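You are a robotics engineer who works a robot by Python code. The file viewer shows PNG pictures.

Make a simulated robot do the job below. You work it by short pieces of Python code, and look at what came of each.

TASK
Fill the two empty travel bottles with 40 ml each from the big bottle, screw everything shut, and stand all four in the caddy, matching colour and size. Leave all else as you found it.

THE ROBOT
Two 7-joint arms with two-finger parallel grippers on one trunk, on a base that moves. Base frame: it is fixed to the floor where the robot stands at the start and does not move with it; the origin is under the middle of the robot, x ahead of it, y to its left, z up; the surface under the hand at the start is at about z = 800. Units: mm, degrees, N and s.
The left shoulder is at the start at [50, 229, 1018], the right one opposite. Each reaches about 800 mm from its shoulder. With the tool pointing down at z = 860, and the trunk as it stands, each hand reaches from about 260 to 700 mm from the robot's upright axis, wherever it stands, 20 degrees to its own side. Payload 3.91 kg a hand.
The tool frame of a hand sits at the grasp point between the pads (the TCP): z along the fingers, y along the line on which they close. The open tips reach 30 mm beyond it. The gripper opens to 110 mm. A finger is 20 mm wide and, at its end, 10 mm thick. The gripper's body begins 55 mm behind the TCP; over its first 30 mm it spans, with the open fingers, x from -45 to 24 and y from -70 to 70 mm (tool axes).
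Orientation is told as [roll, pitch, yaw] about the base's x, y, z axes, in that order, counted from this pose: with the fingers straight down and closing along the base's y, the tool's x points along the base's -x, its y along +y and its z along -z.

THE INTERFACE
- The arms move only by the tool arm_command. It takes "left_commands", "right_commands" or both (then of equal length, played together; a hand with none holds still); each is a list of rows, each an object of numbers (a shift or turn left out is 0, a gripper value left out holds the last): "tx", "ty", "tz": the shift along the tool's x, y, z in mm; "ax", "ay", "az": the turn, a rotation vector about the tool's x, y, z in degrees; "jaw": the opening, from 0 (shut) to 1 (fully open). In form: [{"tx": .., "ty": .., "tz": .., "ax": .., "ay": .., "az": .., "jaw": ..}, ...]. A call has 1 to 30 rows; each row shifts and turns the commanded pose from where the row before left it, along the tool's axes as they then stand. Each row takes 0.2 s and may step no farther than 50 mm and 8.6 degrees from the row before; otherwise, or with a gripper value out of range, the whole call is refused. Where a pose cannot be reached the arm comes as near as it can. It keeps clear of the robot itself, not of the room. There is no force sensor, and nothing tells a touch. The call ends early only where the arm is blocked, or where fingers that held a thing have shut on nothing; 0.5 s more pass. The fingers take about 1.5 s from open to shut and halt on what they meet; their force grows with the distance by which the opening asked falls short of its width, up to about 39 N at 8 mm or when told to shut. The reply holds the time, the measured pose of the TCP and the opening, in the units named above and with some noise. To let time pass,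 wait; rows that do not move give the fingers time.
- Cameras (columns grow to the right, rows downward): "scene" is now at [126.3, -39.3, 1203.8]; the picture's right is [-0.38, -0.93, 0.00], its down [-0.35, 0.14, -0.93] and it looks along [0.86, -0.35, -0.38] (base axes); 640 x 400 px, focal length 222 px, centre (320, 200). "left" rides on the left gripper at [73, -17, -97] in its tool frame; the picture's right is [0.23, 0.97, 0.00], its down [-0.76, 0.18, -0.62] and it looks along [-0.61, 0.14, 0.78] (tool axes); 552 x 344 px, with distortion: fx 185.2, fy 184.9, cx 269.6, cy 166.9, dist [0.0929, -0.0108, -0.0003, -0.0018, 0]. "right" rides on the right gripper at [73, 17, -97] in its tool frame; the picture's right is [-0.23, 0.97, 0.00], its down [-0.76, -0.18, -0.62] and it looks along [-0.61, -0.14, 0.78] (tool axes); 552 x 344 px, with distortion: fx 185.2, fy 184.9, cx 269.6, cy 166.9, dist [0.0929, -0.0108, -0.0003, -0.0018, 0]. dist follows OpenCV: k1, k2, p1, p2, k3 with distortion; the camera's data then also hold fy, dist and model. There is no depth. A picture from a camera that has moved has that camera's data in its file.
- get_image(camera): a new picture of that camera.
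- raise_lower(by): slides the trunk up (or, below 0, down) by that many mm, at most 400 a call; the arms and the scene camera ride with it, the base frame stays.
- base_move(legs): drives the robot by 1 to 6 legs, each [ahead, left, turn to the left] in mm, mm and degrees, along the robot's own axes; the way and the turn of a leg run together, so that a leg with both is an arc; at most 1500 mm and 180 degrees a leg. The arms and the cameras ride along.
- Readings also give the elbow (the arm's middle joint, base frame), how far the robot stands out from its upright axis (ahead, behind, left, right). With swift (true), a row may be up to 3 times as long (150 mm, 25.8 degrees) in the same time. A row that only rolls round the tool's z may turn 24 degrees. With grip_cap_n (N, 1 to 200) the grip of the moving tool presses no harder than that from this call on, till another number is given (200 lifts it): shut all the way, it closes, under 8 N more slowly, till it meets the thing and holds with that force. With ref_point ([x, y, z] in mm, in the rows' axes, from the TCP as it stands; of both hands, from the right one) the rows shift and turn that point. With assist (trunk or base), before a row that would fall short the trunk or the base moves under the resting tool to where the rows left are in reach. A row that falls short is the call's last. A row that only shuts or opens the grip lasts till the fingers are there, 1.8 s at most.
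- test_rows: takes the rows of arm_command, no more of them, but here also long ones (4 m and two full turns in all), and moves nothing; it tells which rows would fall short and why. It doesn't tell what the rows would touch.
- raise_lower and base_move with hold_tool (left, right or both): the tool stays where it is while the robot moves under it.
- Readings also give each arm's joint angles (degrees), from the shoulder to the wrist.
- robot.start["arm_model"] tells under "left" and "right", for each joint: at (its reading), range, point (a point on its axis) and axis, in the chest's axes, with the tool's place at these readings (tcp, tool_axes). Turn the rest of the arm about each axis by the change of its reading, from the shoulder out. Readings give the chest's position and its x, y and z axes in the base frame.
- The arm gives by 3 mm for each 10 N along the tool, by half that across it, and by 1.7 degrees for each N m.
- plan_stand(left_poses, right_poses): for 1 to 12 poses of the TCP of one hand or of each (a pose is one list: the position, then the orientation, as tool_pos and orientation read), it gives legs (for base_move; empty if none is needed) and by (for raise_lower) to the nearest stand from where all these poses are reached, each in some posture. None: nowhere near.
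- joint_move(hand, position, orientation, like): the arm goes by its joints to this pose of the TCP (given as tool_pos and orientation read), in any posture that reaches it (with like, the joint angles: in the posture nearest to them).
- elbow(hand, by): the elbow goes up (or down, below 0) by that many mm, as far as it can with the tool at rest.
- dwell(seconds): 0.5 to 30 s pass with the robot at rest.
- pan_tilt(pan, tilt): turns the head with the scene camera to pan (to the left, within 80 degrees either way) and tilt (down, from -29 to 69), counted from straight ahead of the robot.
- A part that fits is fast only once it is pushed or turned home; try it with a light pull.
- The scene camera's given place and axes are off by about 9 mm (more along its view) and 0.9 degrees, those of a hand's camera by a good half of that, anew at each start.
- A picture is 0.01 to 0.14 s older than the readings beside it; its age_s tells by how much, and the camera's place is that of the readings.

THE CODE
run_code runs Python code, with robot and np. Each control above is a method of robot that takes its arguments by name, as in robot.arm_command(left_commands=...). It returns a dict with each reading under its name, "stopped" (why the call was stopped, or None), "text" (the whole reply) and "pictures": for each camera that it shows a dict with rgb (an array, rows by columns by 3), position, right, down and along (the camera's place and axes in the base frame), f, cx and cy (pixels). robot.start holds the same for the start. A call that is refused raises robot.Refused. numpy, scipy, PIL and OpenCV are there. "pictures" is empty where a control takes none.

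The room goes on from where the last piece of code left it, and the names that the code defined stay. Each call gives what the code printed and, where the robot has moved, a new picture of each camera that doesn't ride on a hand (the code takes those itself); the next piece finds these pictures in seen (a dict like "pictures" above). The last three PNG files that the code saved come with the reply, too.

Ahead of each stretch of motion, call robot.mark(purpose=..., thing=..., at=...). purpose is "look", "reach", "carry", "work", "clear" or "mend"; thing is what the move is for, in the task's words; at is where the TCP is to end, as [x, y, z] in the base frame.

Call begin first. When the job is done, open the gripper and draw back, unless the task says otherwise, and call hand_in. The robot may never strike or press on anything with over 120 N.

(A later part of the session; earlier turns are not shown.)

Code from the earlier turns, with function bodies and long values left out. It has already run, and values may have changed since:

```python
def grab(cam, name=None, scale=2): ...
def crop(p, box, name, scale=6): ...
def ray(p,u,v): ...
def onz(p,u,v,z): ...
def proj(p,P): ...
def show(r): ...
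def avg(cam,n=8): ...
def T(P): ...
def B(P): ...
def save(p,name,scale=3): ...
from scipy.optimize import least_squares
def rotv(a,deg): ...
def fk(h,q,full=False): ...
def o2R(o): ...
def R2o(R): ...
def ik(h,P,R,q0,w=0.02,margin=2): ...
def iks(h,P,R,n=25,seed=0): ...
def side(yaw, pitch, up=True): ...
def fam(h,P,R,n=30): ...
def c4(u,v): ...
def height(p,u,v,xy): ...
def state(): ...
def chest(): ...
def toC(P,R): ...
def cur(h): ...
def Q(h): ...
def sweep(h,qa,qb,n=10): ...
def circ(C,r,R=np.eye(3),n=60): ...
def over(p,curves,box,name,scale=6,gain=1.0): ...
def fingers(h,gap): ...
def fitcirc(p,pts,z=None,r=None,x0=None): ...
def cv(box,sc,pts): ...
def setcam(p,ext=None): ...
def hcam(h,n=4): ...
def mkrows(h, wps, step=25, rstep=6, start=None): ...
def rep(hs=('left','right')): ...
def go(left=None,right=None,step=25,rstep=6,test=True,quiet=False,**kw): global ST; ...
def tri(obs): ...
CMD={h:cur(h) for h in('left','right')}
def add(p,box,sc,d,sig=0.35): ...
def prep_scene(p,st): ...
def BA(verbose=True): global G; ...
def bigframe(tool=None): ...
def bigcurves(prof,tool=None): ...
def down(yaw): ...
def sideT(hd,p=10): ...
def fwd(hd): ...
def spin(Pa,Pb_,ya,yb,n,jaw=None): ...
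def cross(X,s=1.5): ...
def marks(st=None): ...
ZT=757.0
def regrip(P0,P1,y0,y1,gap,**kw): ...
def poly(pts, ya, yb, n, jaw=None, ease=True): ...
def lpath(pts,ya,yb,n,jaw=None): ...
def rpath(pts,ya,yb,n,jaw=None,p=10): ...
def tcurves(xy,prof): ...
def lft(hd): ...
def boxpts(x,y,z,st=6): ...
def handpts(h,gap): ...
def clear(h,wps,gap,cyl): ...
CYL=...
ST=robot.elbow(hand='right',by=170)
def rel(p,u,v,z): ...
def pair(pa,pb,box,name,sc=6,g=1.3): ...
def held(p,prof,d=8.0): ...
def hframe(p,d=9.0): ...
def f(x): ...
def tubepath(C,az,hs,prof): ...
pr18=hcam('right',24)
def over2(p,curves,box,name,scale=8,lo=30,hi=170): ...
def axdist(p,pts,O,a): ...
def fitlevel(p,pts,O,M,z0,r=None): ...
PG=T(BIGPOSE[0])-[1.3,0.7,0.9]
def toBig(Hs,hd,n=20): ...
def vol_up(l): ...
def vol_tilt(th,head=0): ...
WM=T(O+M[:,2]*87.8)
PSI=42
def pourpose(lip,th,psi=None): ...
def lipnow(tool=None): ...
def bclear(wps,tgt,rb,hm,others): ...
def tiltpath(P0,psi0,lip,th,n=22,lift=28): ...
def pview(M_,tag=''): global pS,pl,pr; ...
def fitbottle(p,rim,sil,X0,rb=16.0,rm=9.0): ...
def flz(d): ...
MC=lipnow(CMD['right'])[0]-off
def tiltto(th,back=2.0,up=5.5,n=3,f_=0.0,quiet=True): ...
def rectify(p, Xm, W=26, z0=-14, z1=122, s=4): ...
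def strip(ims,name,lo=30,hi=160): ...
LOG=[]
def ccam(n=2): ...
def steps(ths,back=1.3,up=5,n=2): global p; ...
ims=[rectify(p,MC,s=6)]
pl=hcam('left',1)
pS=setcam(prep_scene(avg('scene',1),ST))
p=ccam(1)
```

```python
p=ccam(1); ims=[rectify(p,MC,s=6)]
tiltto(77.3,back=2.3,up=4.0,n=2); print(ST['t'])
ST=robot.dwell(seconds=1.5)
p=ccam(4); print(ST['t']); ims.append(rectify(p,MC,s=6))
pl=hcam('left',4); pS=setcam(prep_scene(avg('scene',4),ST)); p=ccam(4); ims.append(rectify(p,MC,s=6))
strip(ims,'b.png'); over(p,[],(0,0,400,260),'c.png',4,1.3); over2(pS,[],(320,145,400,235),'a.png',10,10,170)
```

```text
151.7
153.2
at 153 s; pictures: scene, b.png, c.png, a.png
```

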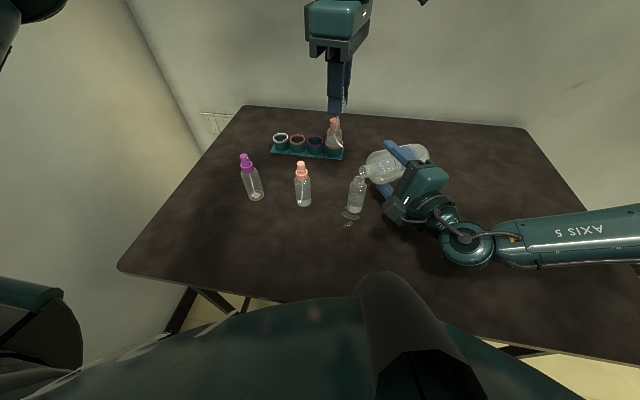

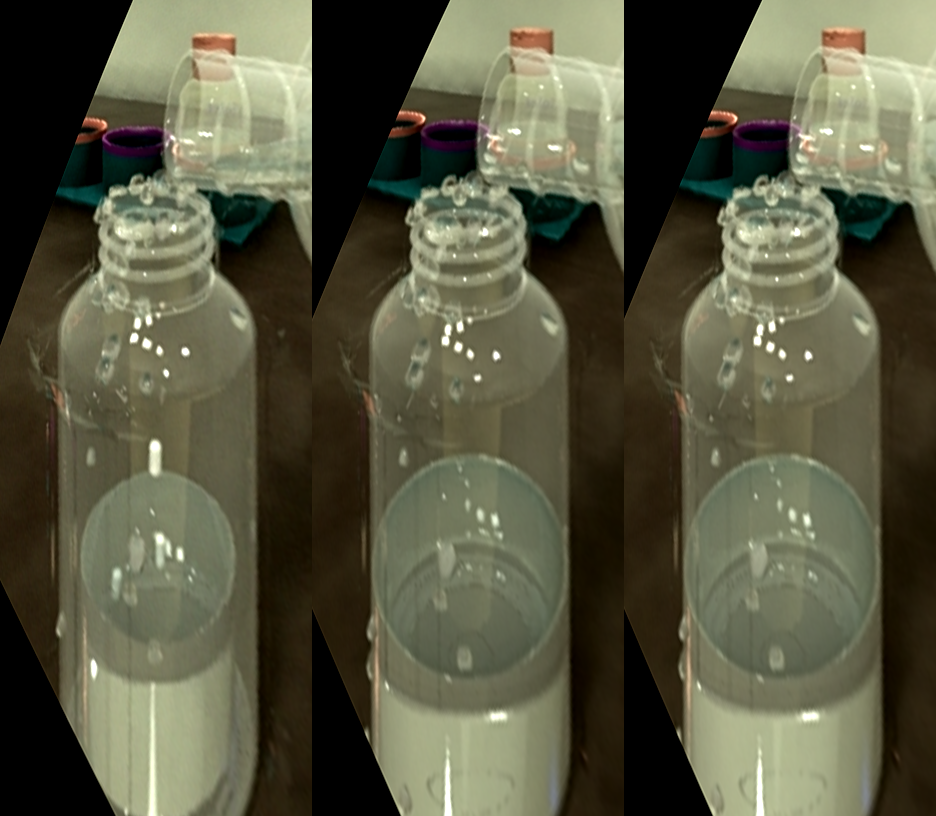

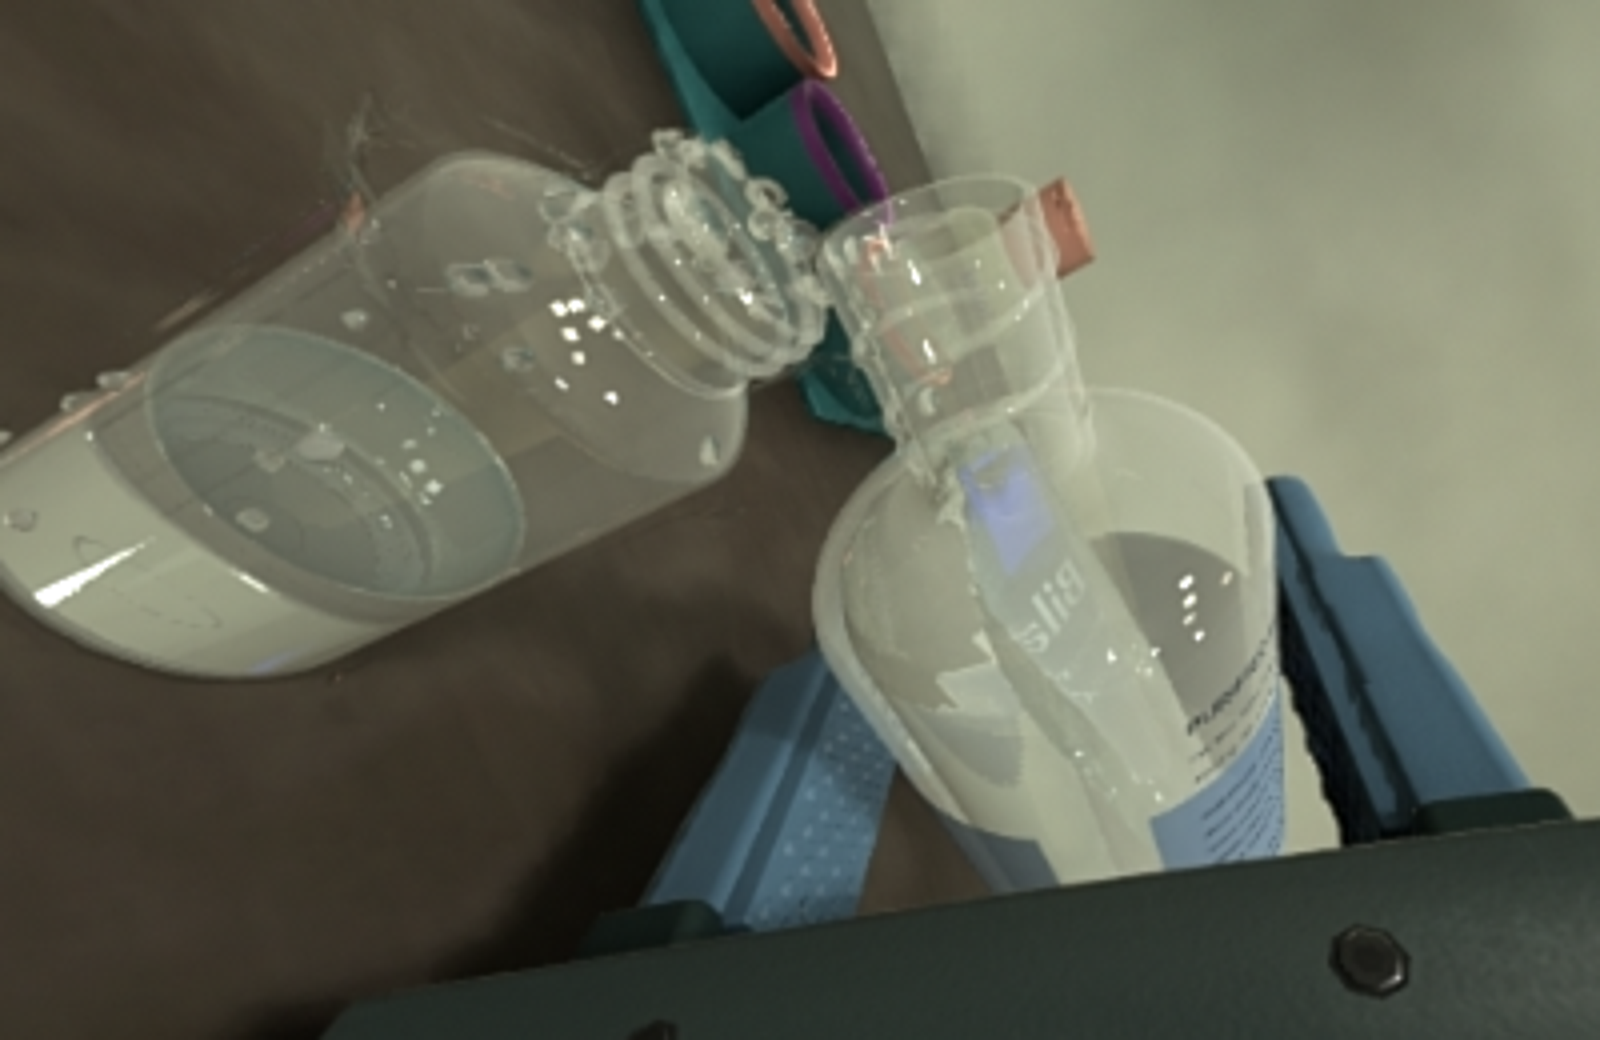

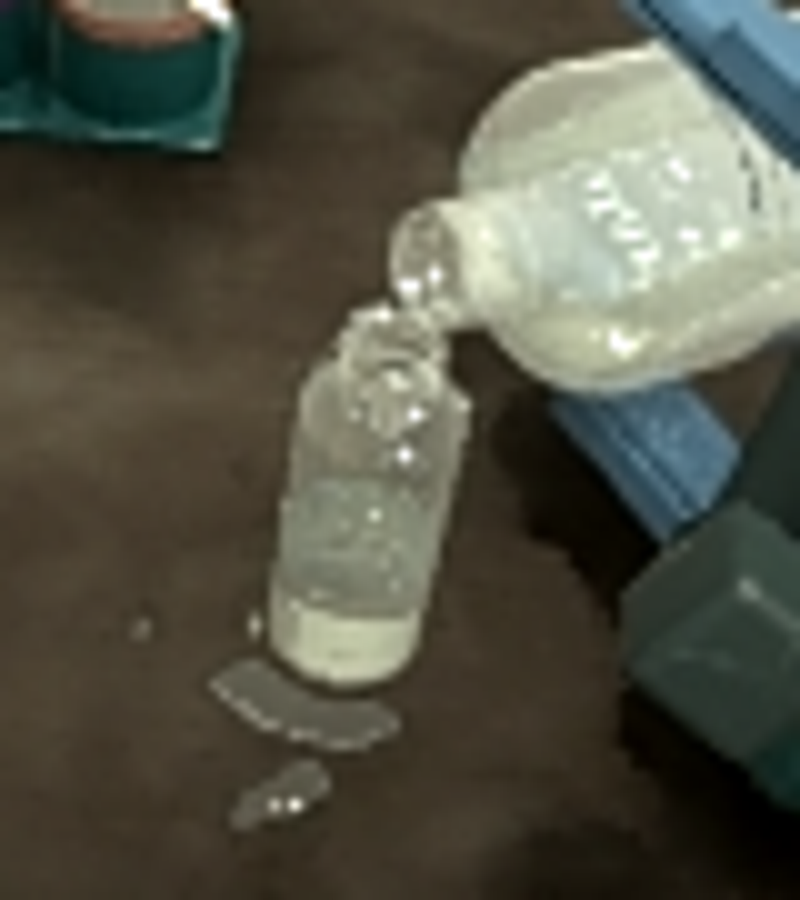

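```python
def ramp(segs,back=2.5,up=3.3):
    l0,t0=lipnow(CMD['right']); l1=MC-back*lft(PSI)+[0,0,up]; wp=[]
    for th,n in segs:
        wp+=[(*pourpose(l0+(l1-l0)*(i+1)/n,t0+(th-t0)*(i+1)/n),None,1) for i in range(n)]; l0,t0=l1,th
    return go(right=wp,quiet=True,test=False)
ramp([(79.2,5),(79.8,6),(80.15,16)]); pa=ccam(1); print(ST['t'],lipnow())
pl=hcam('left',1)
ramp([(80.6,22)]); p=ccam(1); print(ST['t'],lipnow())
pS=setcam(prep_scene(avg('scene',1),ST))
strip([rectify(pa,MC,s=6),rectify(p,MC,s=6)],'b.png'); over(pl,[],(230,0,380,130),'c.png',7,1.3); over2(pS,[],(320,145,400,235),'a.png',10,10,170)
```

```text
158.7 (array([1221. ,  277. ,  849.2]), np.float64(79.82356485788186))
163.3 (array([1221.1,  277. ,  849. ]), np.float64(80.23466999208252))
at 163 s; pictures: scene, b.png, c.png, a.png
```

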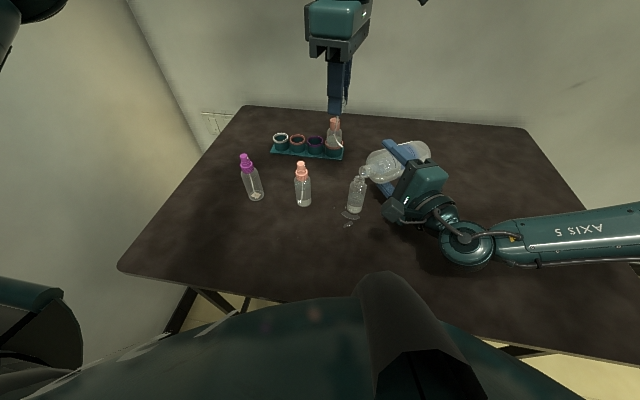

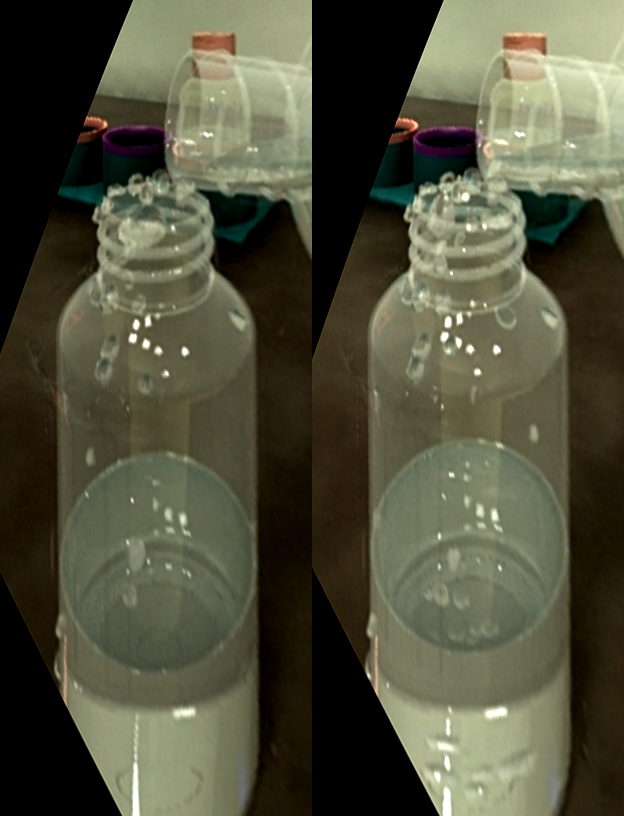

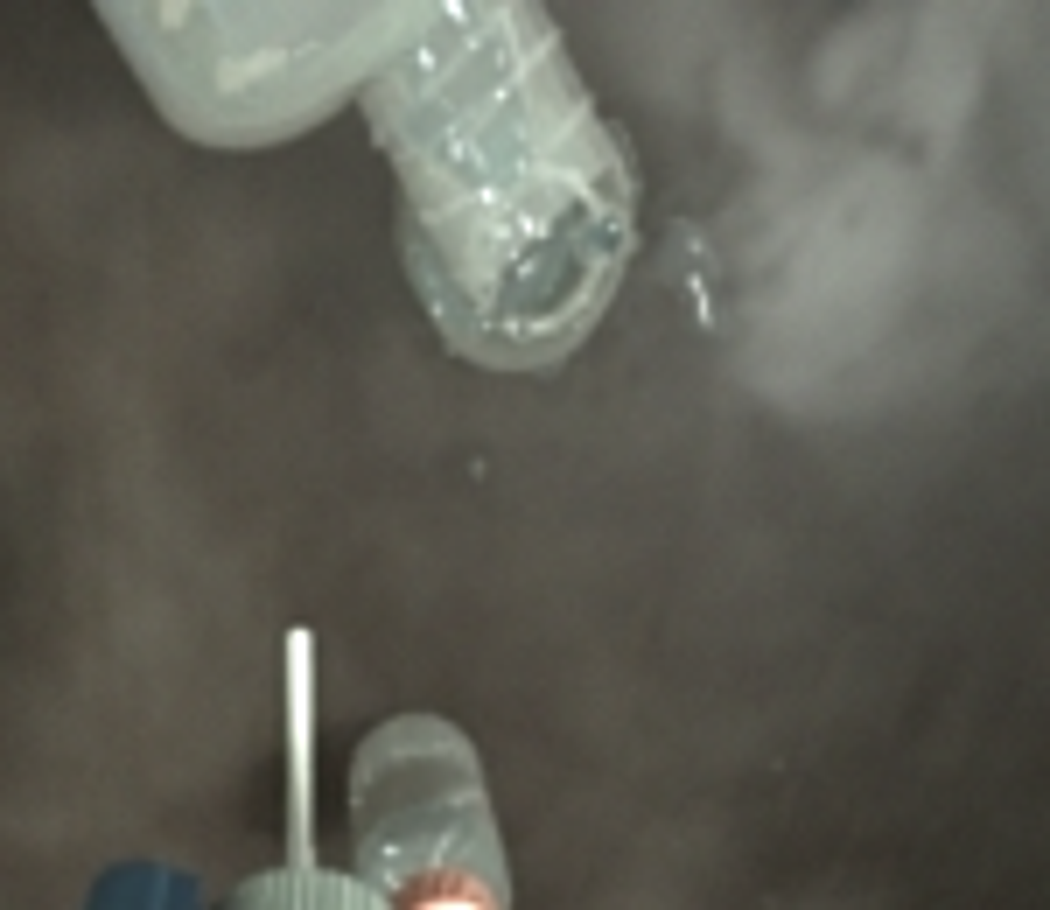

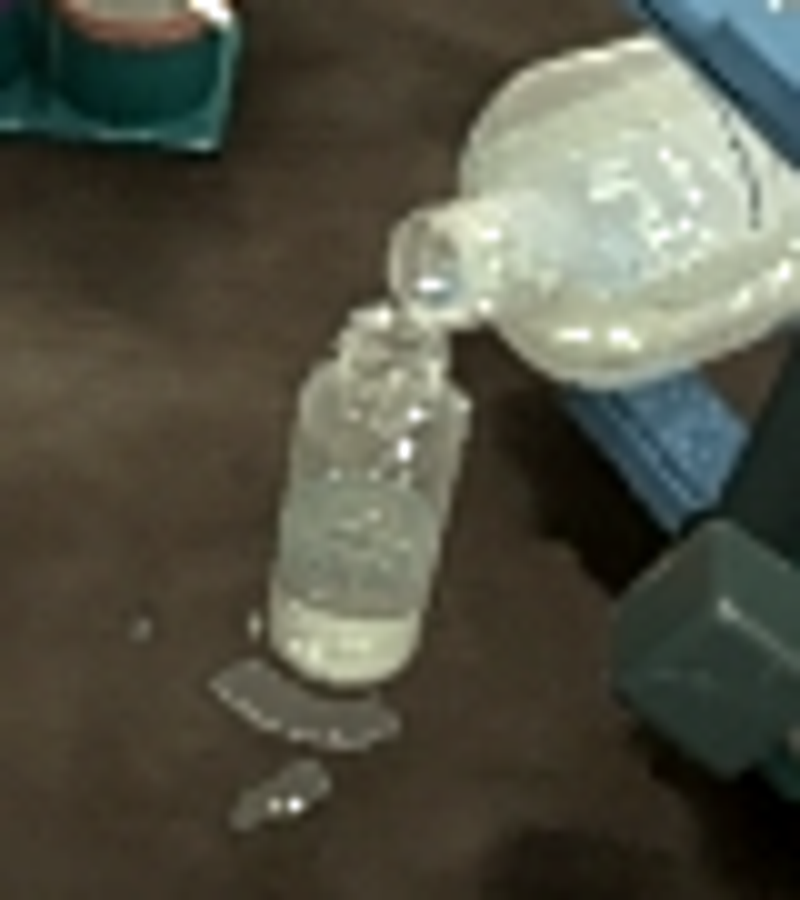

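```python
pa=ccam(1)
ramp([(81.3,28)]); p=ccam(1); print(ST['t'],lipnow())
pS=setcam(prep_scene(avg('scene',1),ST))
strip([rectify(pa,MC,s=6),rectify(p,MC,s=6)],'b.png'); over2(p,[],(130,25,250,125),'c.png',9,30,200); over2(pS,[],(320,145,400,235),'a.png',8,10,170)
```

```text
169.3 (array([1220.7,  276.8,  847.9]), np.float64(81.02219472980387))
at 169 s; pictures: scene, b.png, c.png, a.png
```

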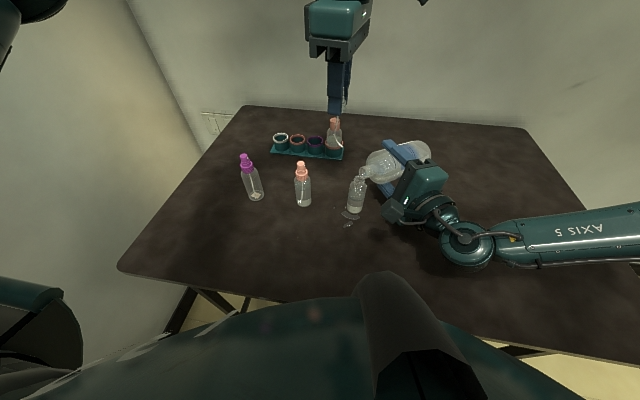

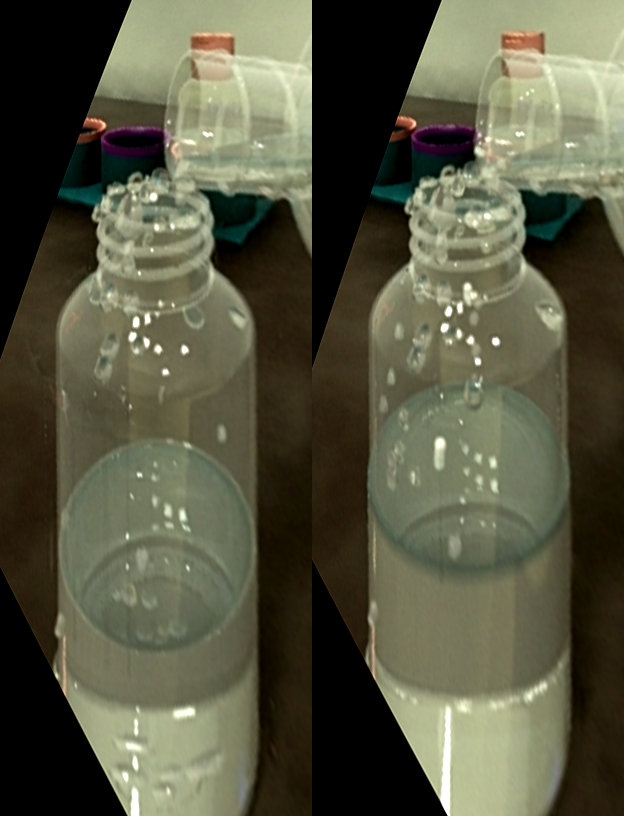

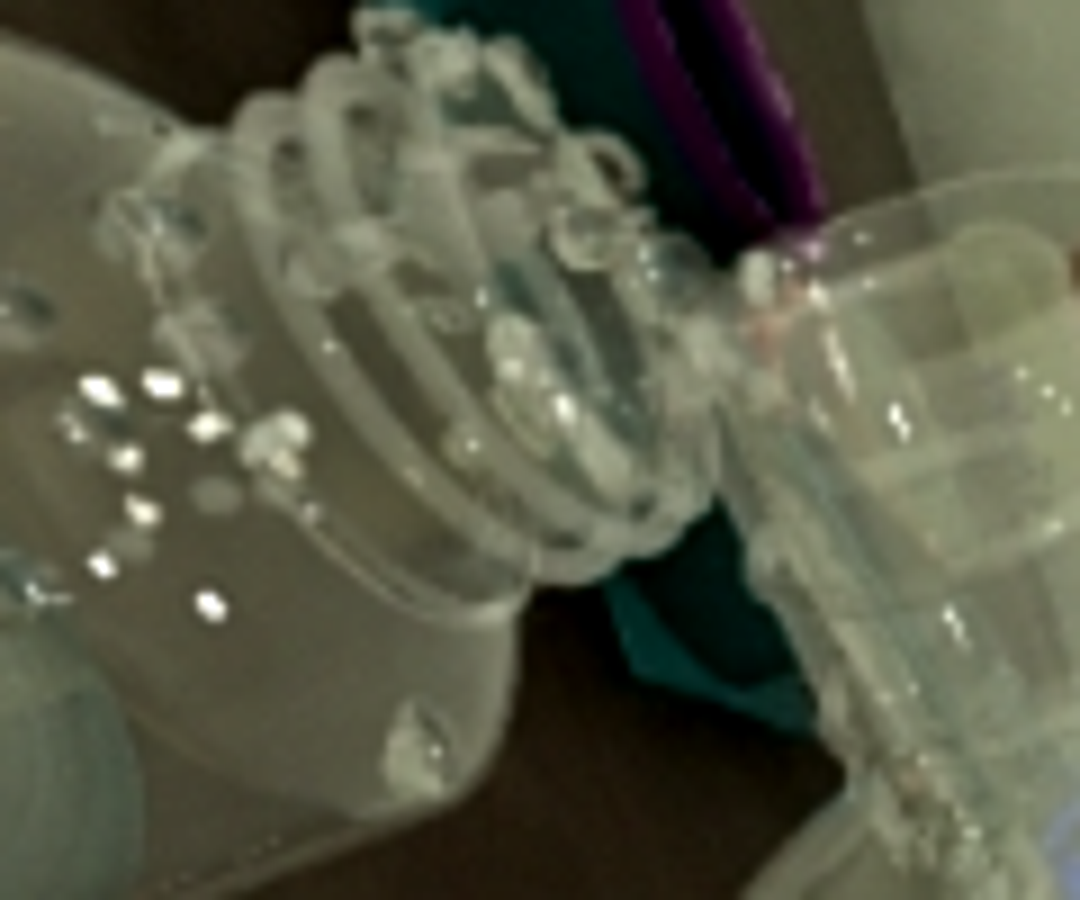

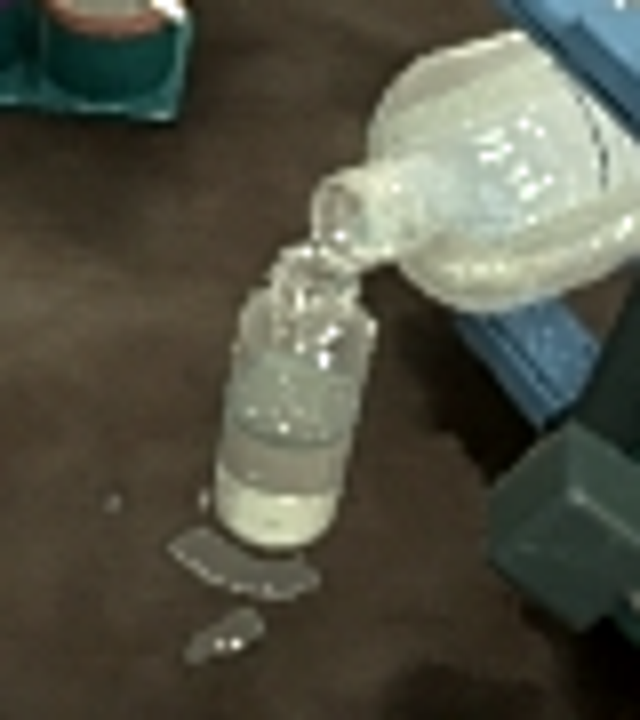

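```python
from scipy.ndimage import map_coordinates
def level(p,Xm,ri=15.45,zr=(8,66)):
    O=B([Xm[0],Xm[1],ZT]); d=O-p['position']; a0=np.arctan2(d[1],d[0])
    im=p['rgbf']; c_=(im[...,1]+im[...,2])/2-im[...,0]
    zs=np.arange(zr[0],zr[1],0.25); out=[]
    for a,sg in((a0,1),(a0+np.pi,-1)):
        t=a+np.linspace(-0.9,0.9,25)
        P=O+np.stack([np.broadcast_to(ri*np.cos(t),(len(zs),25)),np.broadcast_to(ri*np.sin(t),(len(zs),25)),np.broadcast_to(zs[:,None],(len(zs),25))],-1)
        uv=proj(p,P.reshape(-1,3))-0.5
        v=map_coordinates(c_,[uv[:,1],uv[:,0]],order=1).reshape(len(zs),25).mean(1)
        k=np.r_[np.ones(6),0,-np.ones(6)]/6; e=np.correlate(v,k,'same')*sg; e[:7]=0; e[-7:]=0
        out.append(zs[e.argmax()])
    return out
print('before',level(pa,MC),level(p,MC))
p=ccam(1); L=level(p,MC); print('now',L); ims=[rectify(p,MC,s=6)]; th=81.3
for i in range(10):
    if max(L)>=53.0 or abs(L[0]-L[1])>5: break
    th+=0.06 if np.mean(L)<50 else 0.03
    ramp([(th,3)]); p=ccam(1); L=level(p,MC); print(ST['t'],round(th,2),L)
ims.append(rectify(p,MC,s=6))
ramp([(th-1.2,2),(78,4)],up=3.8); ST=robot.dwell(seconds=1.0)
p=ccam(6); print(ST['t'],level(p,MC)); ims.append(rectify(p,MC,s=6)); strip(ims,'b.png')
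pS=setcam(prep_scene(avg('scene',2),ST)); over2(pS,[],(280,145,400,235),'a.png',8,10,170); over(p,[],(0,10,260,190),'c.png',6,1.3)
```

```text
before [np.float64(34.5), np.float64(33.75)] [np.float64(47.0), np.float64(43.5)]
now [np.float64(50.5), np.float64(46.75)]
173.8 81.36 [np.float64(51.5), np.float64(48.0)]
174.6 81.42 [np.float64(52.25), np.float64(48.75)]
175.3 81.45 [np.float64(52.25), np.float64(48.75)]
176.0 81.48 [np.float64(52.75), np.float64(49.25)]
176.7 81.51 [np.float64(53.5), np.float64(49.75)]
179.6 [np.float64(52.75), np.float64(52.25)]
at 180 s; pictures: scene, b.png, a.png, c.png
```

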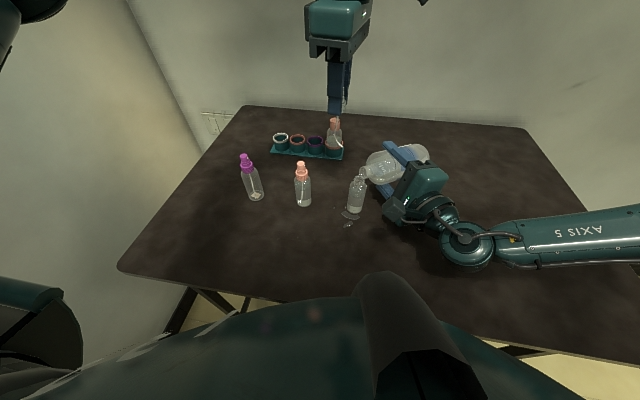

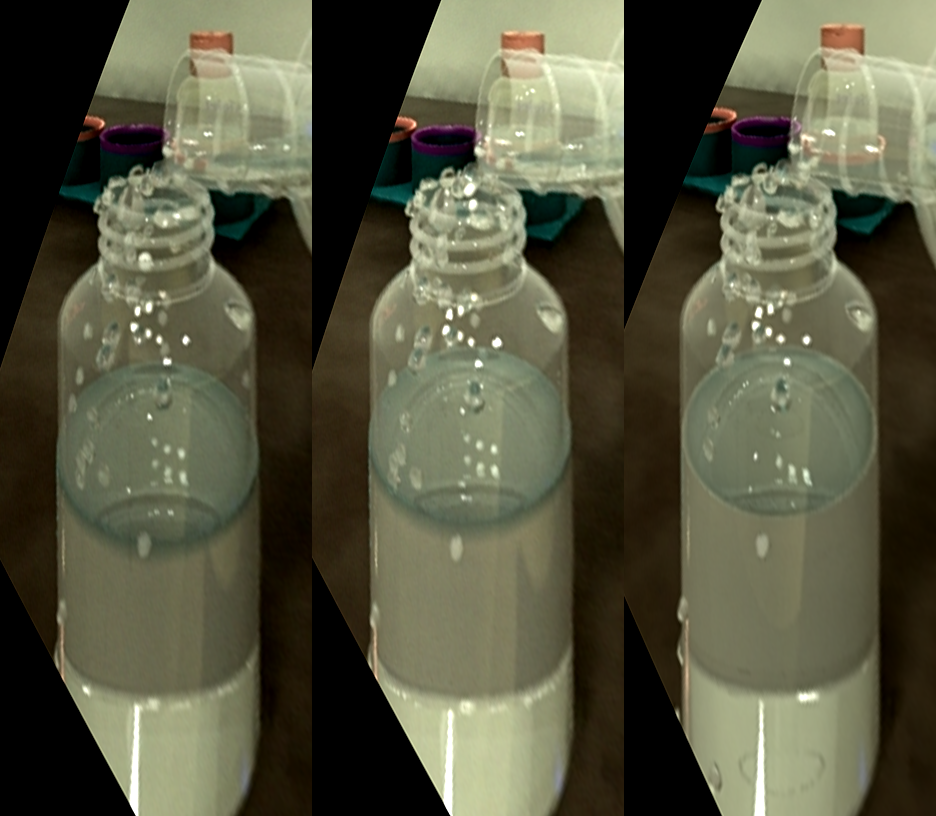

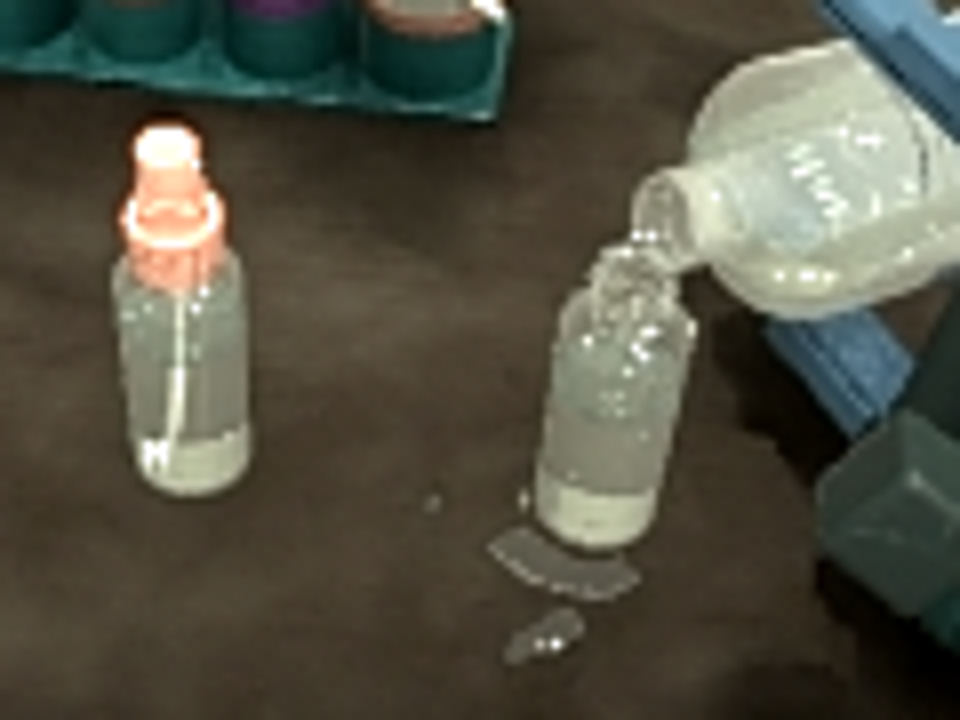

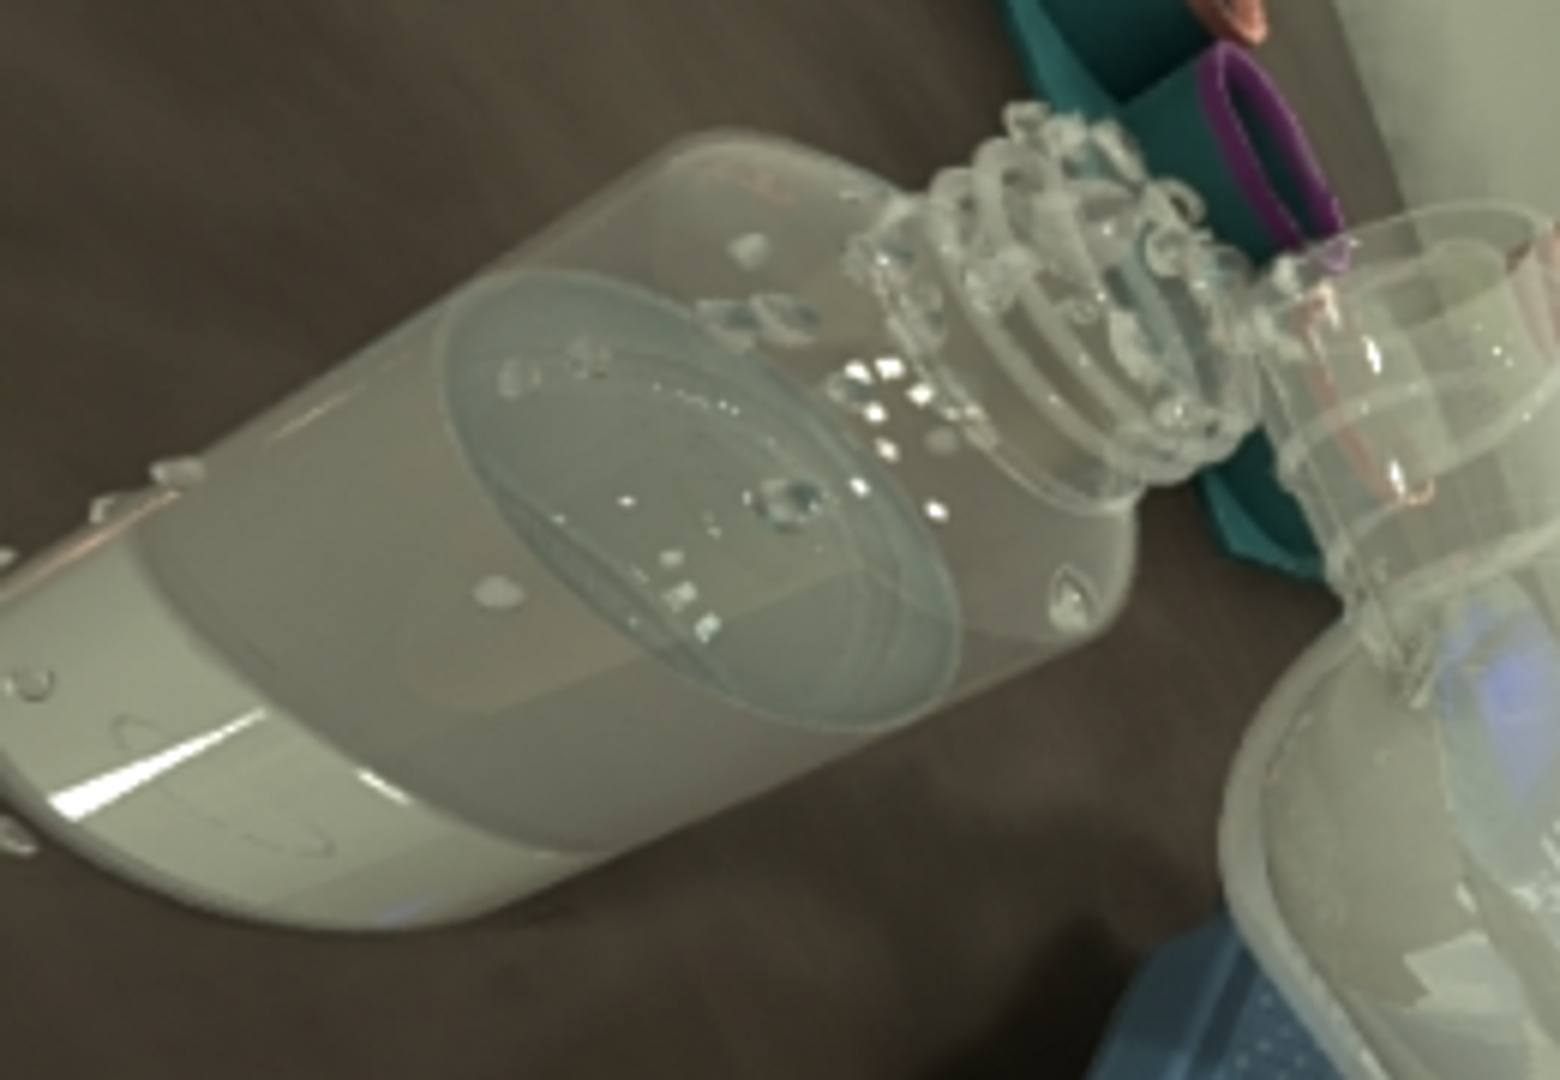

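```python
O,M=hframe(pr18)
print('neck ring',fitlevel(pr18,cv((220,80),10,[(165,435),(190,480),(260,511),(330,505),(420,470),(490,410),(520,350),(505,305)]),O,M,76))
pW=p
sil=cv((0,10),6,[(600,197),(400,333),(270,418),(1020,668),(800,767),(600,860)])
ring=cv((0,10),6,[(915,350),(965,425),(1020,478),(1075,508),(1120,510)])
lev=cv((0,10),6,[(440,350),(470,290),(550,268),(660,295),(800,385),(900,490),(960,620),(935,700),(850,730),(720,692),(600,605),(500,500)])
def fitall(p,sil,ring,lev,X0,rb,zr,rr_):
    def f(x):
        O=B([x[0],x[1],x[2]]); res=list((np.abs(axdist(p,sil,O,np.array([0,0,1.])))-rb)*2.5)
        for pts,z,r_ in((ring,zr,rr_),(lev,x[3],x[4])):
            c_=proj(p,circ(O+[0,0,z],r_,n=2000)); res+=[np.linalg.norm(c_-uv,axis=1).min() for uv in pts]
        return res
    s=least_squares(f,X0,diff_step=1e-5); return np.round(s.x,2).tolist(),np.abs(s.fun).max()
nr=fitlevel(pr18,cv((220,80),10,[(165,435),(190,480),(260,511),(330,505),(420,470),(490,410),(520,350),(505,305)]),O,M,76)[0]
x,e=fitall(pW,sil,ring,lev,[MC[0],MC[1],758,52,15.4],16.0,nr[0],nr[1]); print(x,e)
over(pW,[circ(B([x[0],x[1],x[2]+z]),r_) for z,r_ in[(87.8,9),(nr[0],nr[1]),(x[3],x[4]),(2.4,15.7)]],(0,10,260,190),'c.png',6,1.3)
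```

```text
neck ring ([75.84, 9.77, -0.15], np.float64(0.39))
[1216.95, 277.25, 758.84, 50.74, 15.86] 0.9733134569852406
at 180 s; pictures: c.png
```

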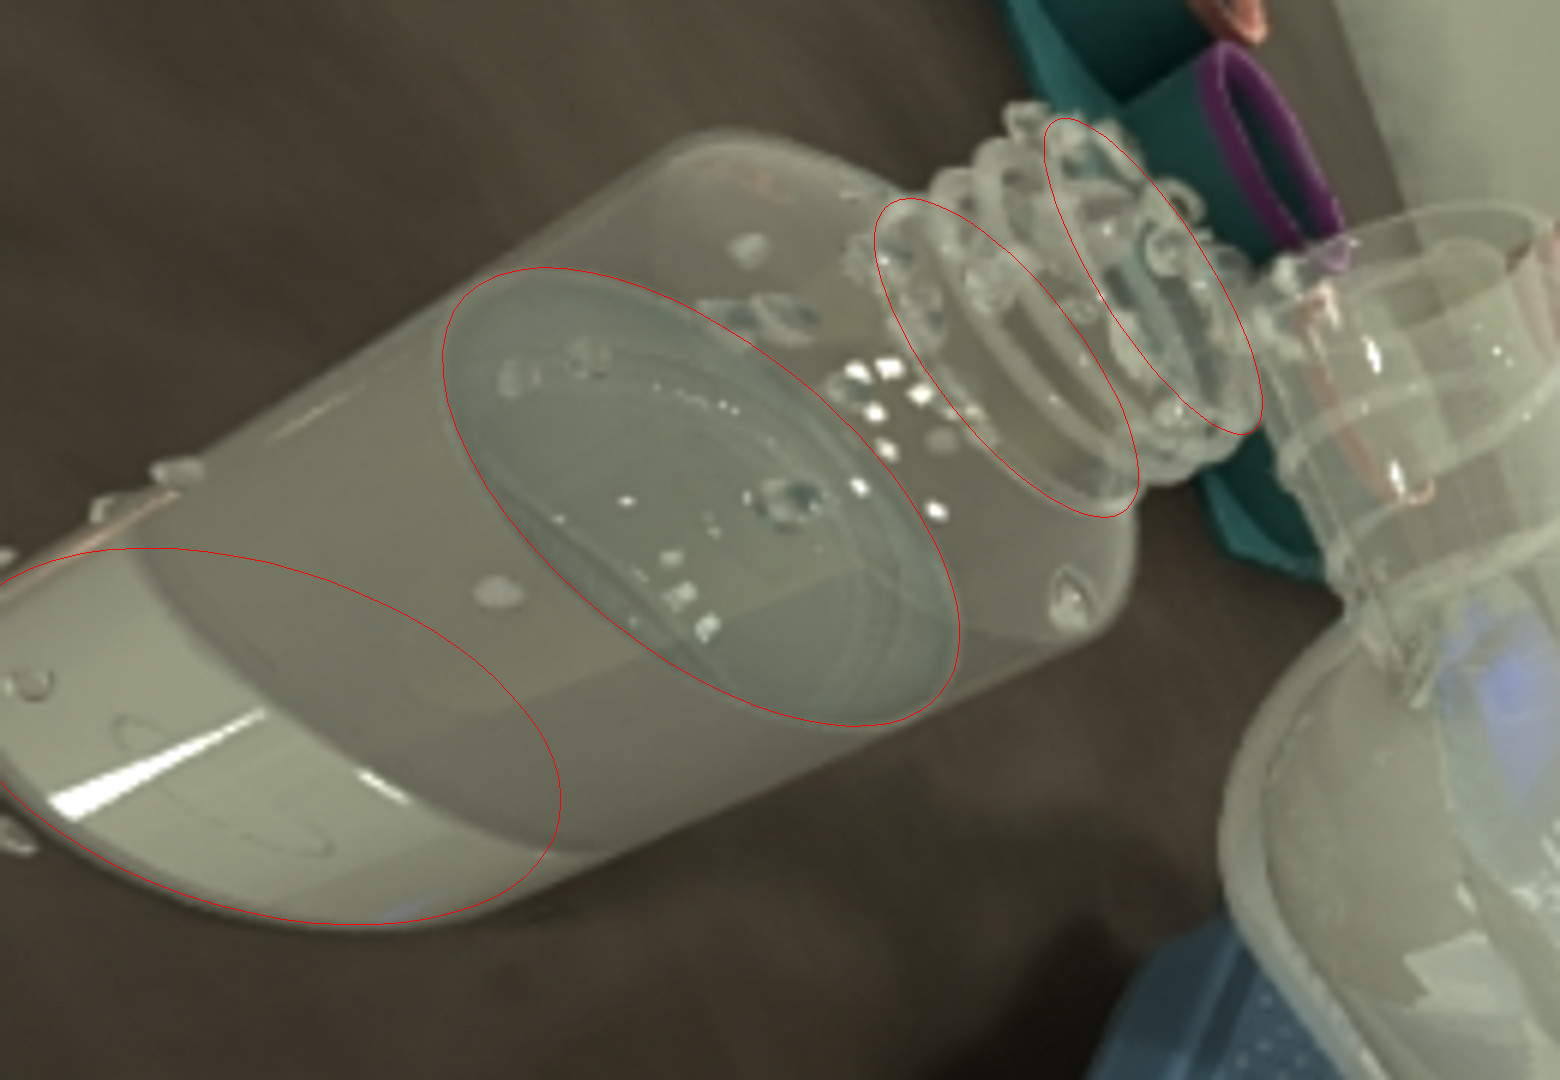

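```python
th=81.7
ramp([(81.0,5),(th,6)])
for i in range(25):
    p=ccam(1); L=level(p,MC); print(ST['t'],round(th,2),L)
    if np.mean(L)>=54.9 or abs(L[0]-L[1])>5: break
    th+=0.06
    ramp([(th,3)])
ims=[rectify(p,MC,s=6)]
ramp([(th-1.2,2),(78,4)],up=3.8); ST=robot.dwell(seconds=1.0)
p=ccam(6); print(ST['t'],level(p,MC)); ims.append(rectify(p,MC,s=6)); strip(ims,'b.png'); THW=th
pS=setcam(prep_scene(avg('scene',2),ST)); over2(pS,[],(280,145,400,235),'a.png',8,10,170); over(p,[],(0,10,260,190),'c.png',6,1.3)
```

```text
181.9 81.7 [np.float64(52.5), np.float64(51.75)]
182.6 81.76 [np.float64(55.5), np.float64(51.75)]
183.4 81.82 [np.float64(56.5), np.float64(52.5)]
184.1 81.88 [np.float64(57.25), np.float64(53.25)]
187.1 [np.float64(56.75), np.float64(56.25)]
at 187 s; pictures: scene, b.png, a.png, c.png
```

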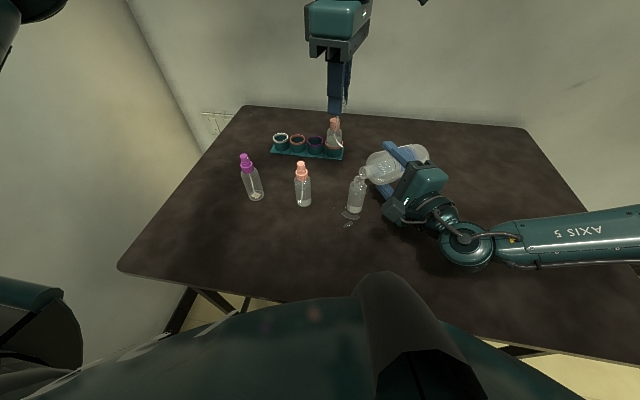

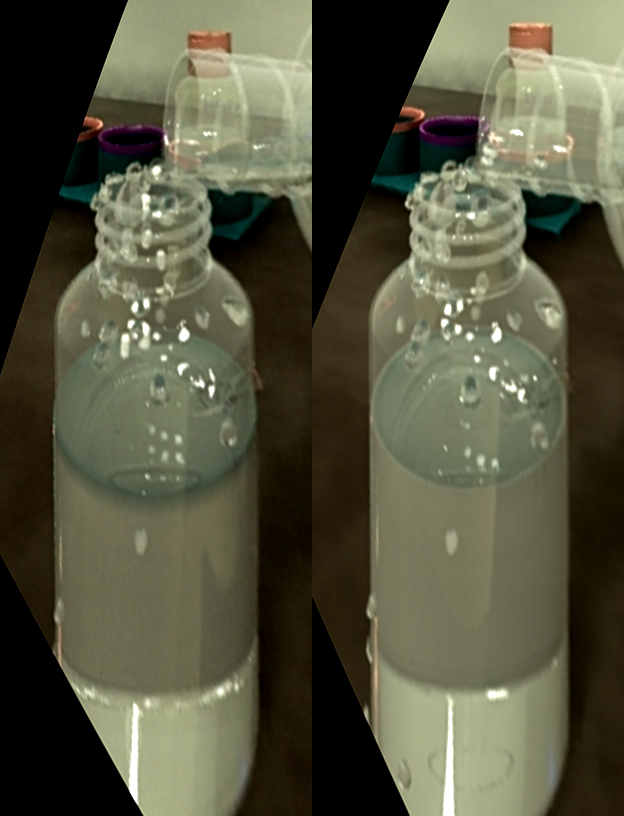

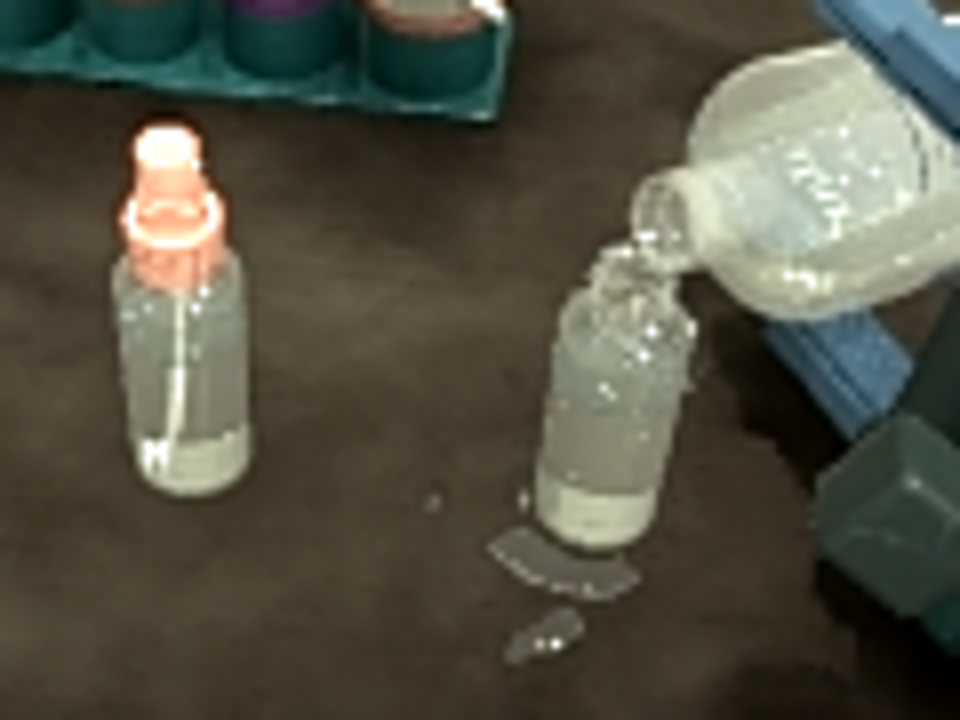

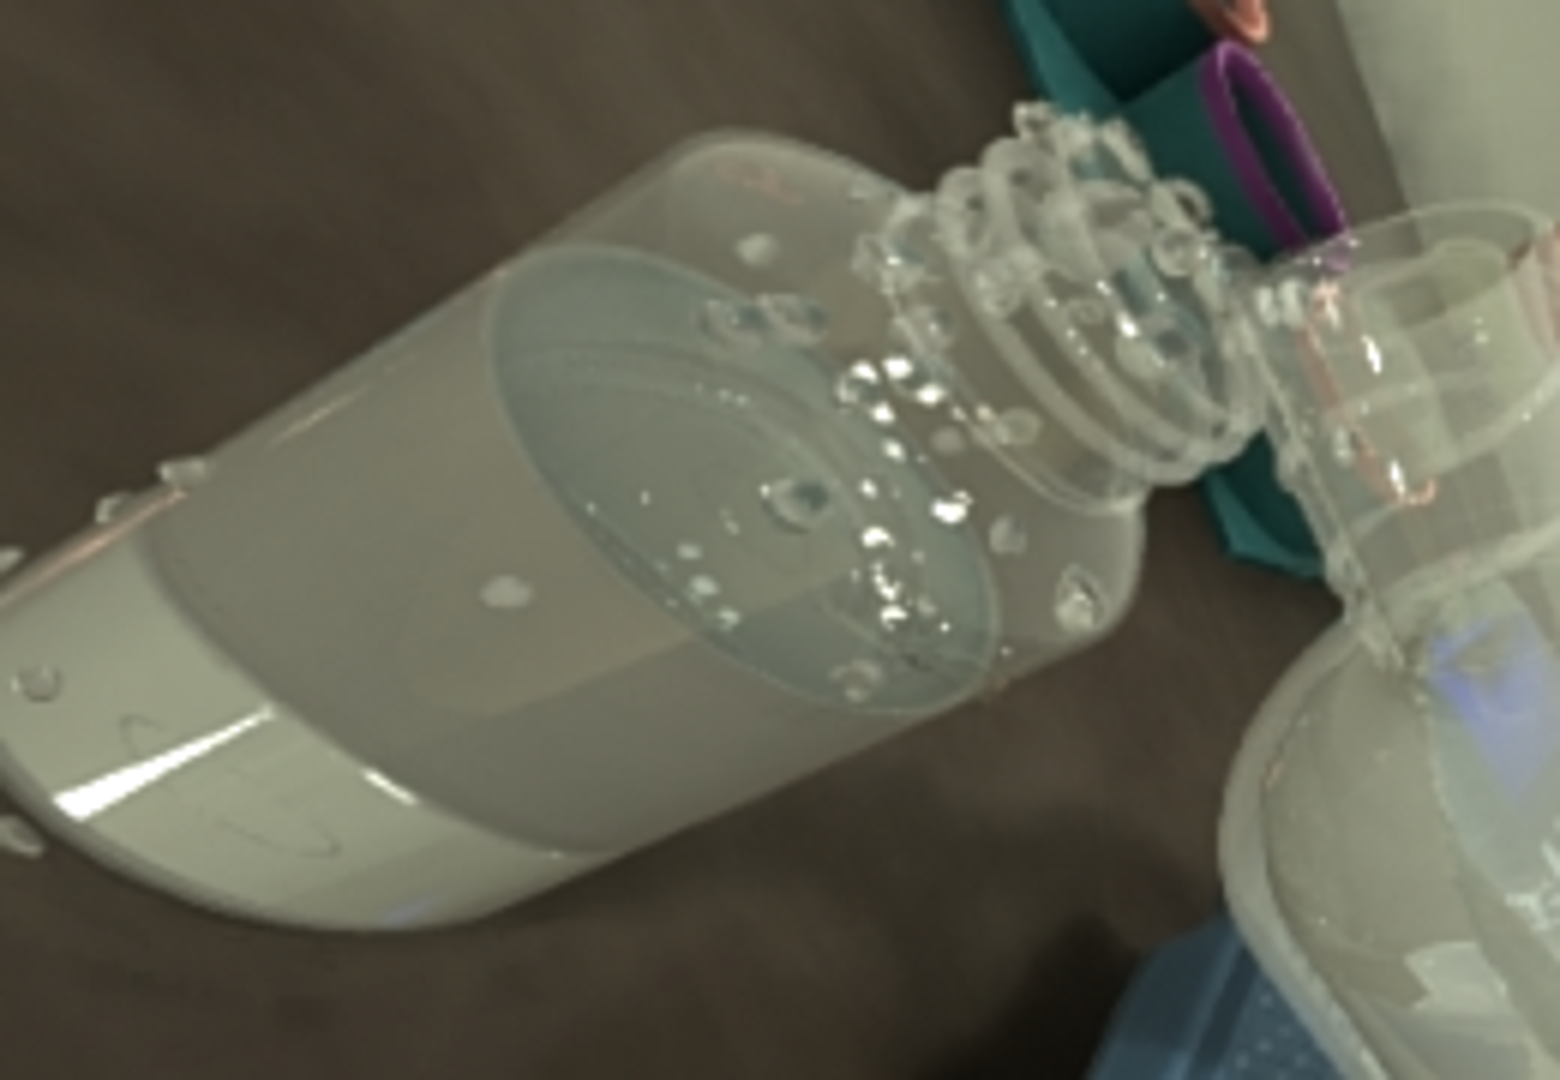

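```python
def untilt(Pend,psi_end,n=22,lift=28):
    l0,t0=lipnow(CMD['right']); l1=MC-10*lft(PSI)+[0,0,14]
    wp=[(*pourpose(l0+[0,0,1.5],t0-3),None,1),(*pourpose(l0+[0,0,4],t0-7),None,1),(*pourpose((l0+l1)/2+[0,0,2],(t0-7+66)/2),None,1)]
    back=tiltpath(Pend,psi_end,l1,66,n,lift)[::-1]
    return wp+back[:1]+back[2:]+[(Pend+[0,0,3],sideT(psi_end),None,1),(Pend+[0,0,-1],sideT(psi_end),None,2)]
wp=untilt(B(PG),40); print(bclear(wp,WM,16,88,[CYL['cap'],CYL['peach']]))
robot.mark(purpose='carry',thing='big bottle',at=B(PG).tolist())
go(right=wp)
pr22=hcam('right',12)
over2(pr22,bigcurves([(61.5,11.1),(-10.3,31.2)]),(185,25,330,225),'a.png',7,30,190)
```

```text
[(33, 4, 41), (26, 6, 37), (23, 10, 36), (20, 14, 35), (20, 18, 37), (19, 22, 39), (18, 27, 42), (17, 32, 45), (15, 38, 49), (14, 45, 53), (13, 52, 58), (13, 60, 63), (13, 69, 69), (14, 79, 74), (15, 88, 79), (16, 96, 84), (18, 102, 88), (20, 107, 92), (21, 110, 95), (21, 112, 98), (21, 114, 99), (18, 115, 101), (14, 116, 101), (8, 116, 101), (3, 116, 101), (-1, 116, 101)]
right T [1249.2  115.9  856. ] err [1.3 1.3 2. ] [-0.1 -0.1 -0.1] gap 63.0 q [  73.7   73.1 -100.8  128.3  -40.1  -19.6  -66.3] elb [ 943.7 -237.   985.7]
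at 193 s; pictures: scene, a.png
```

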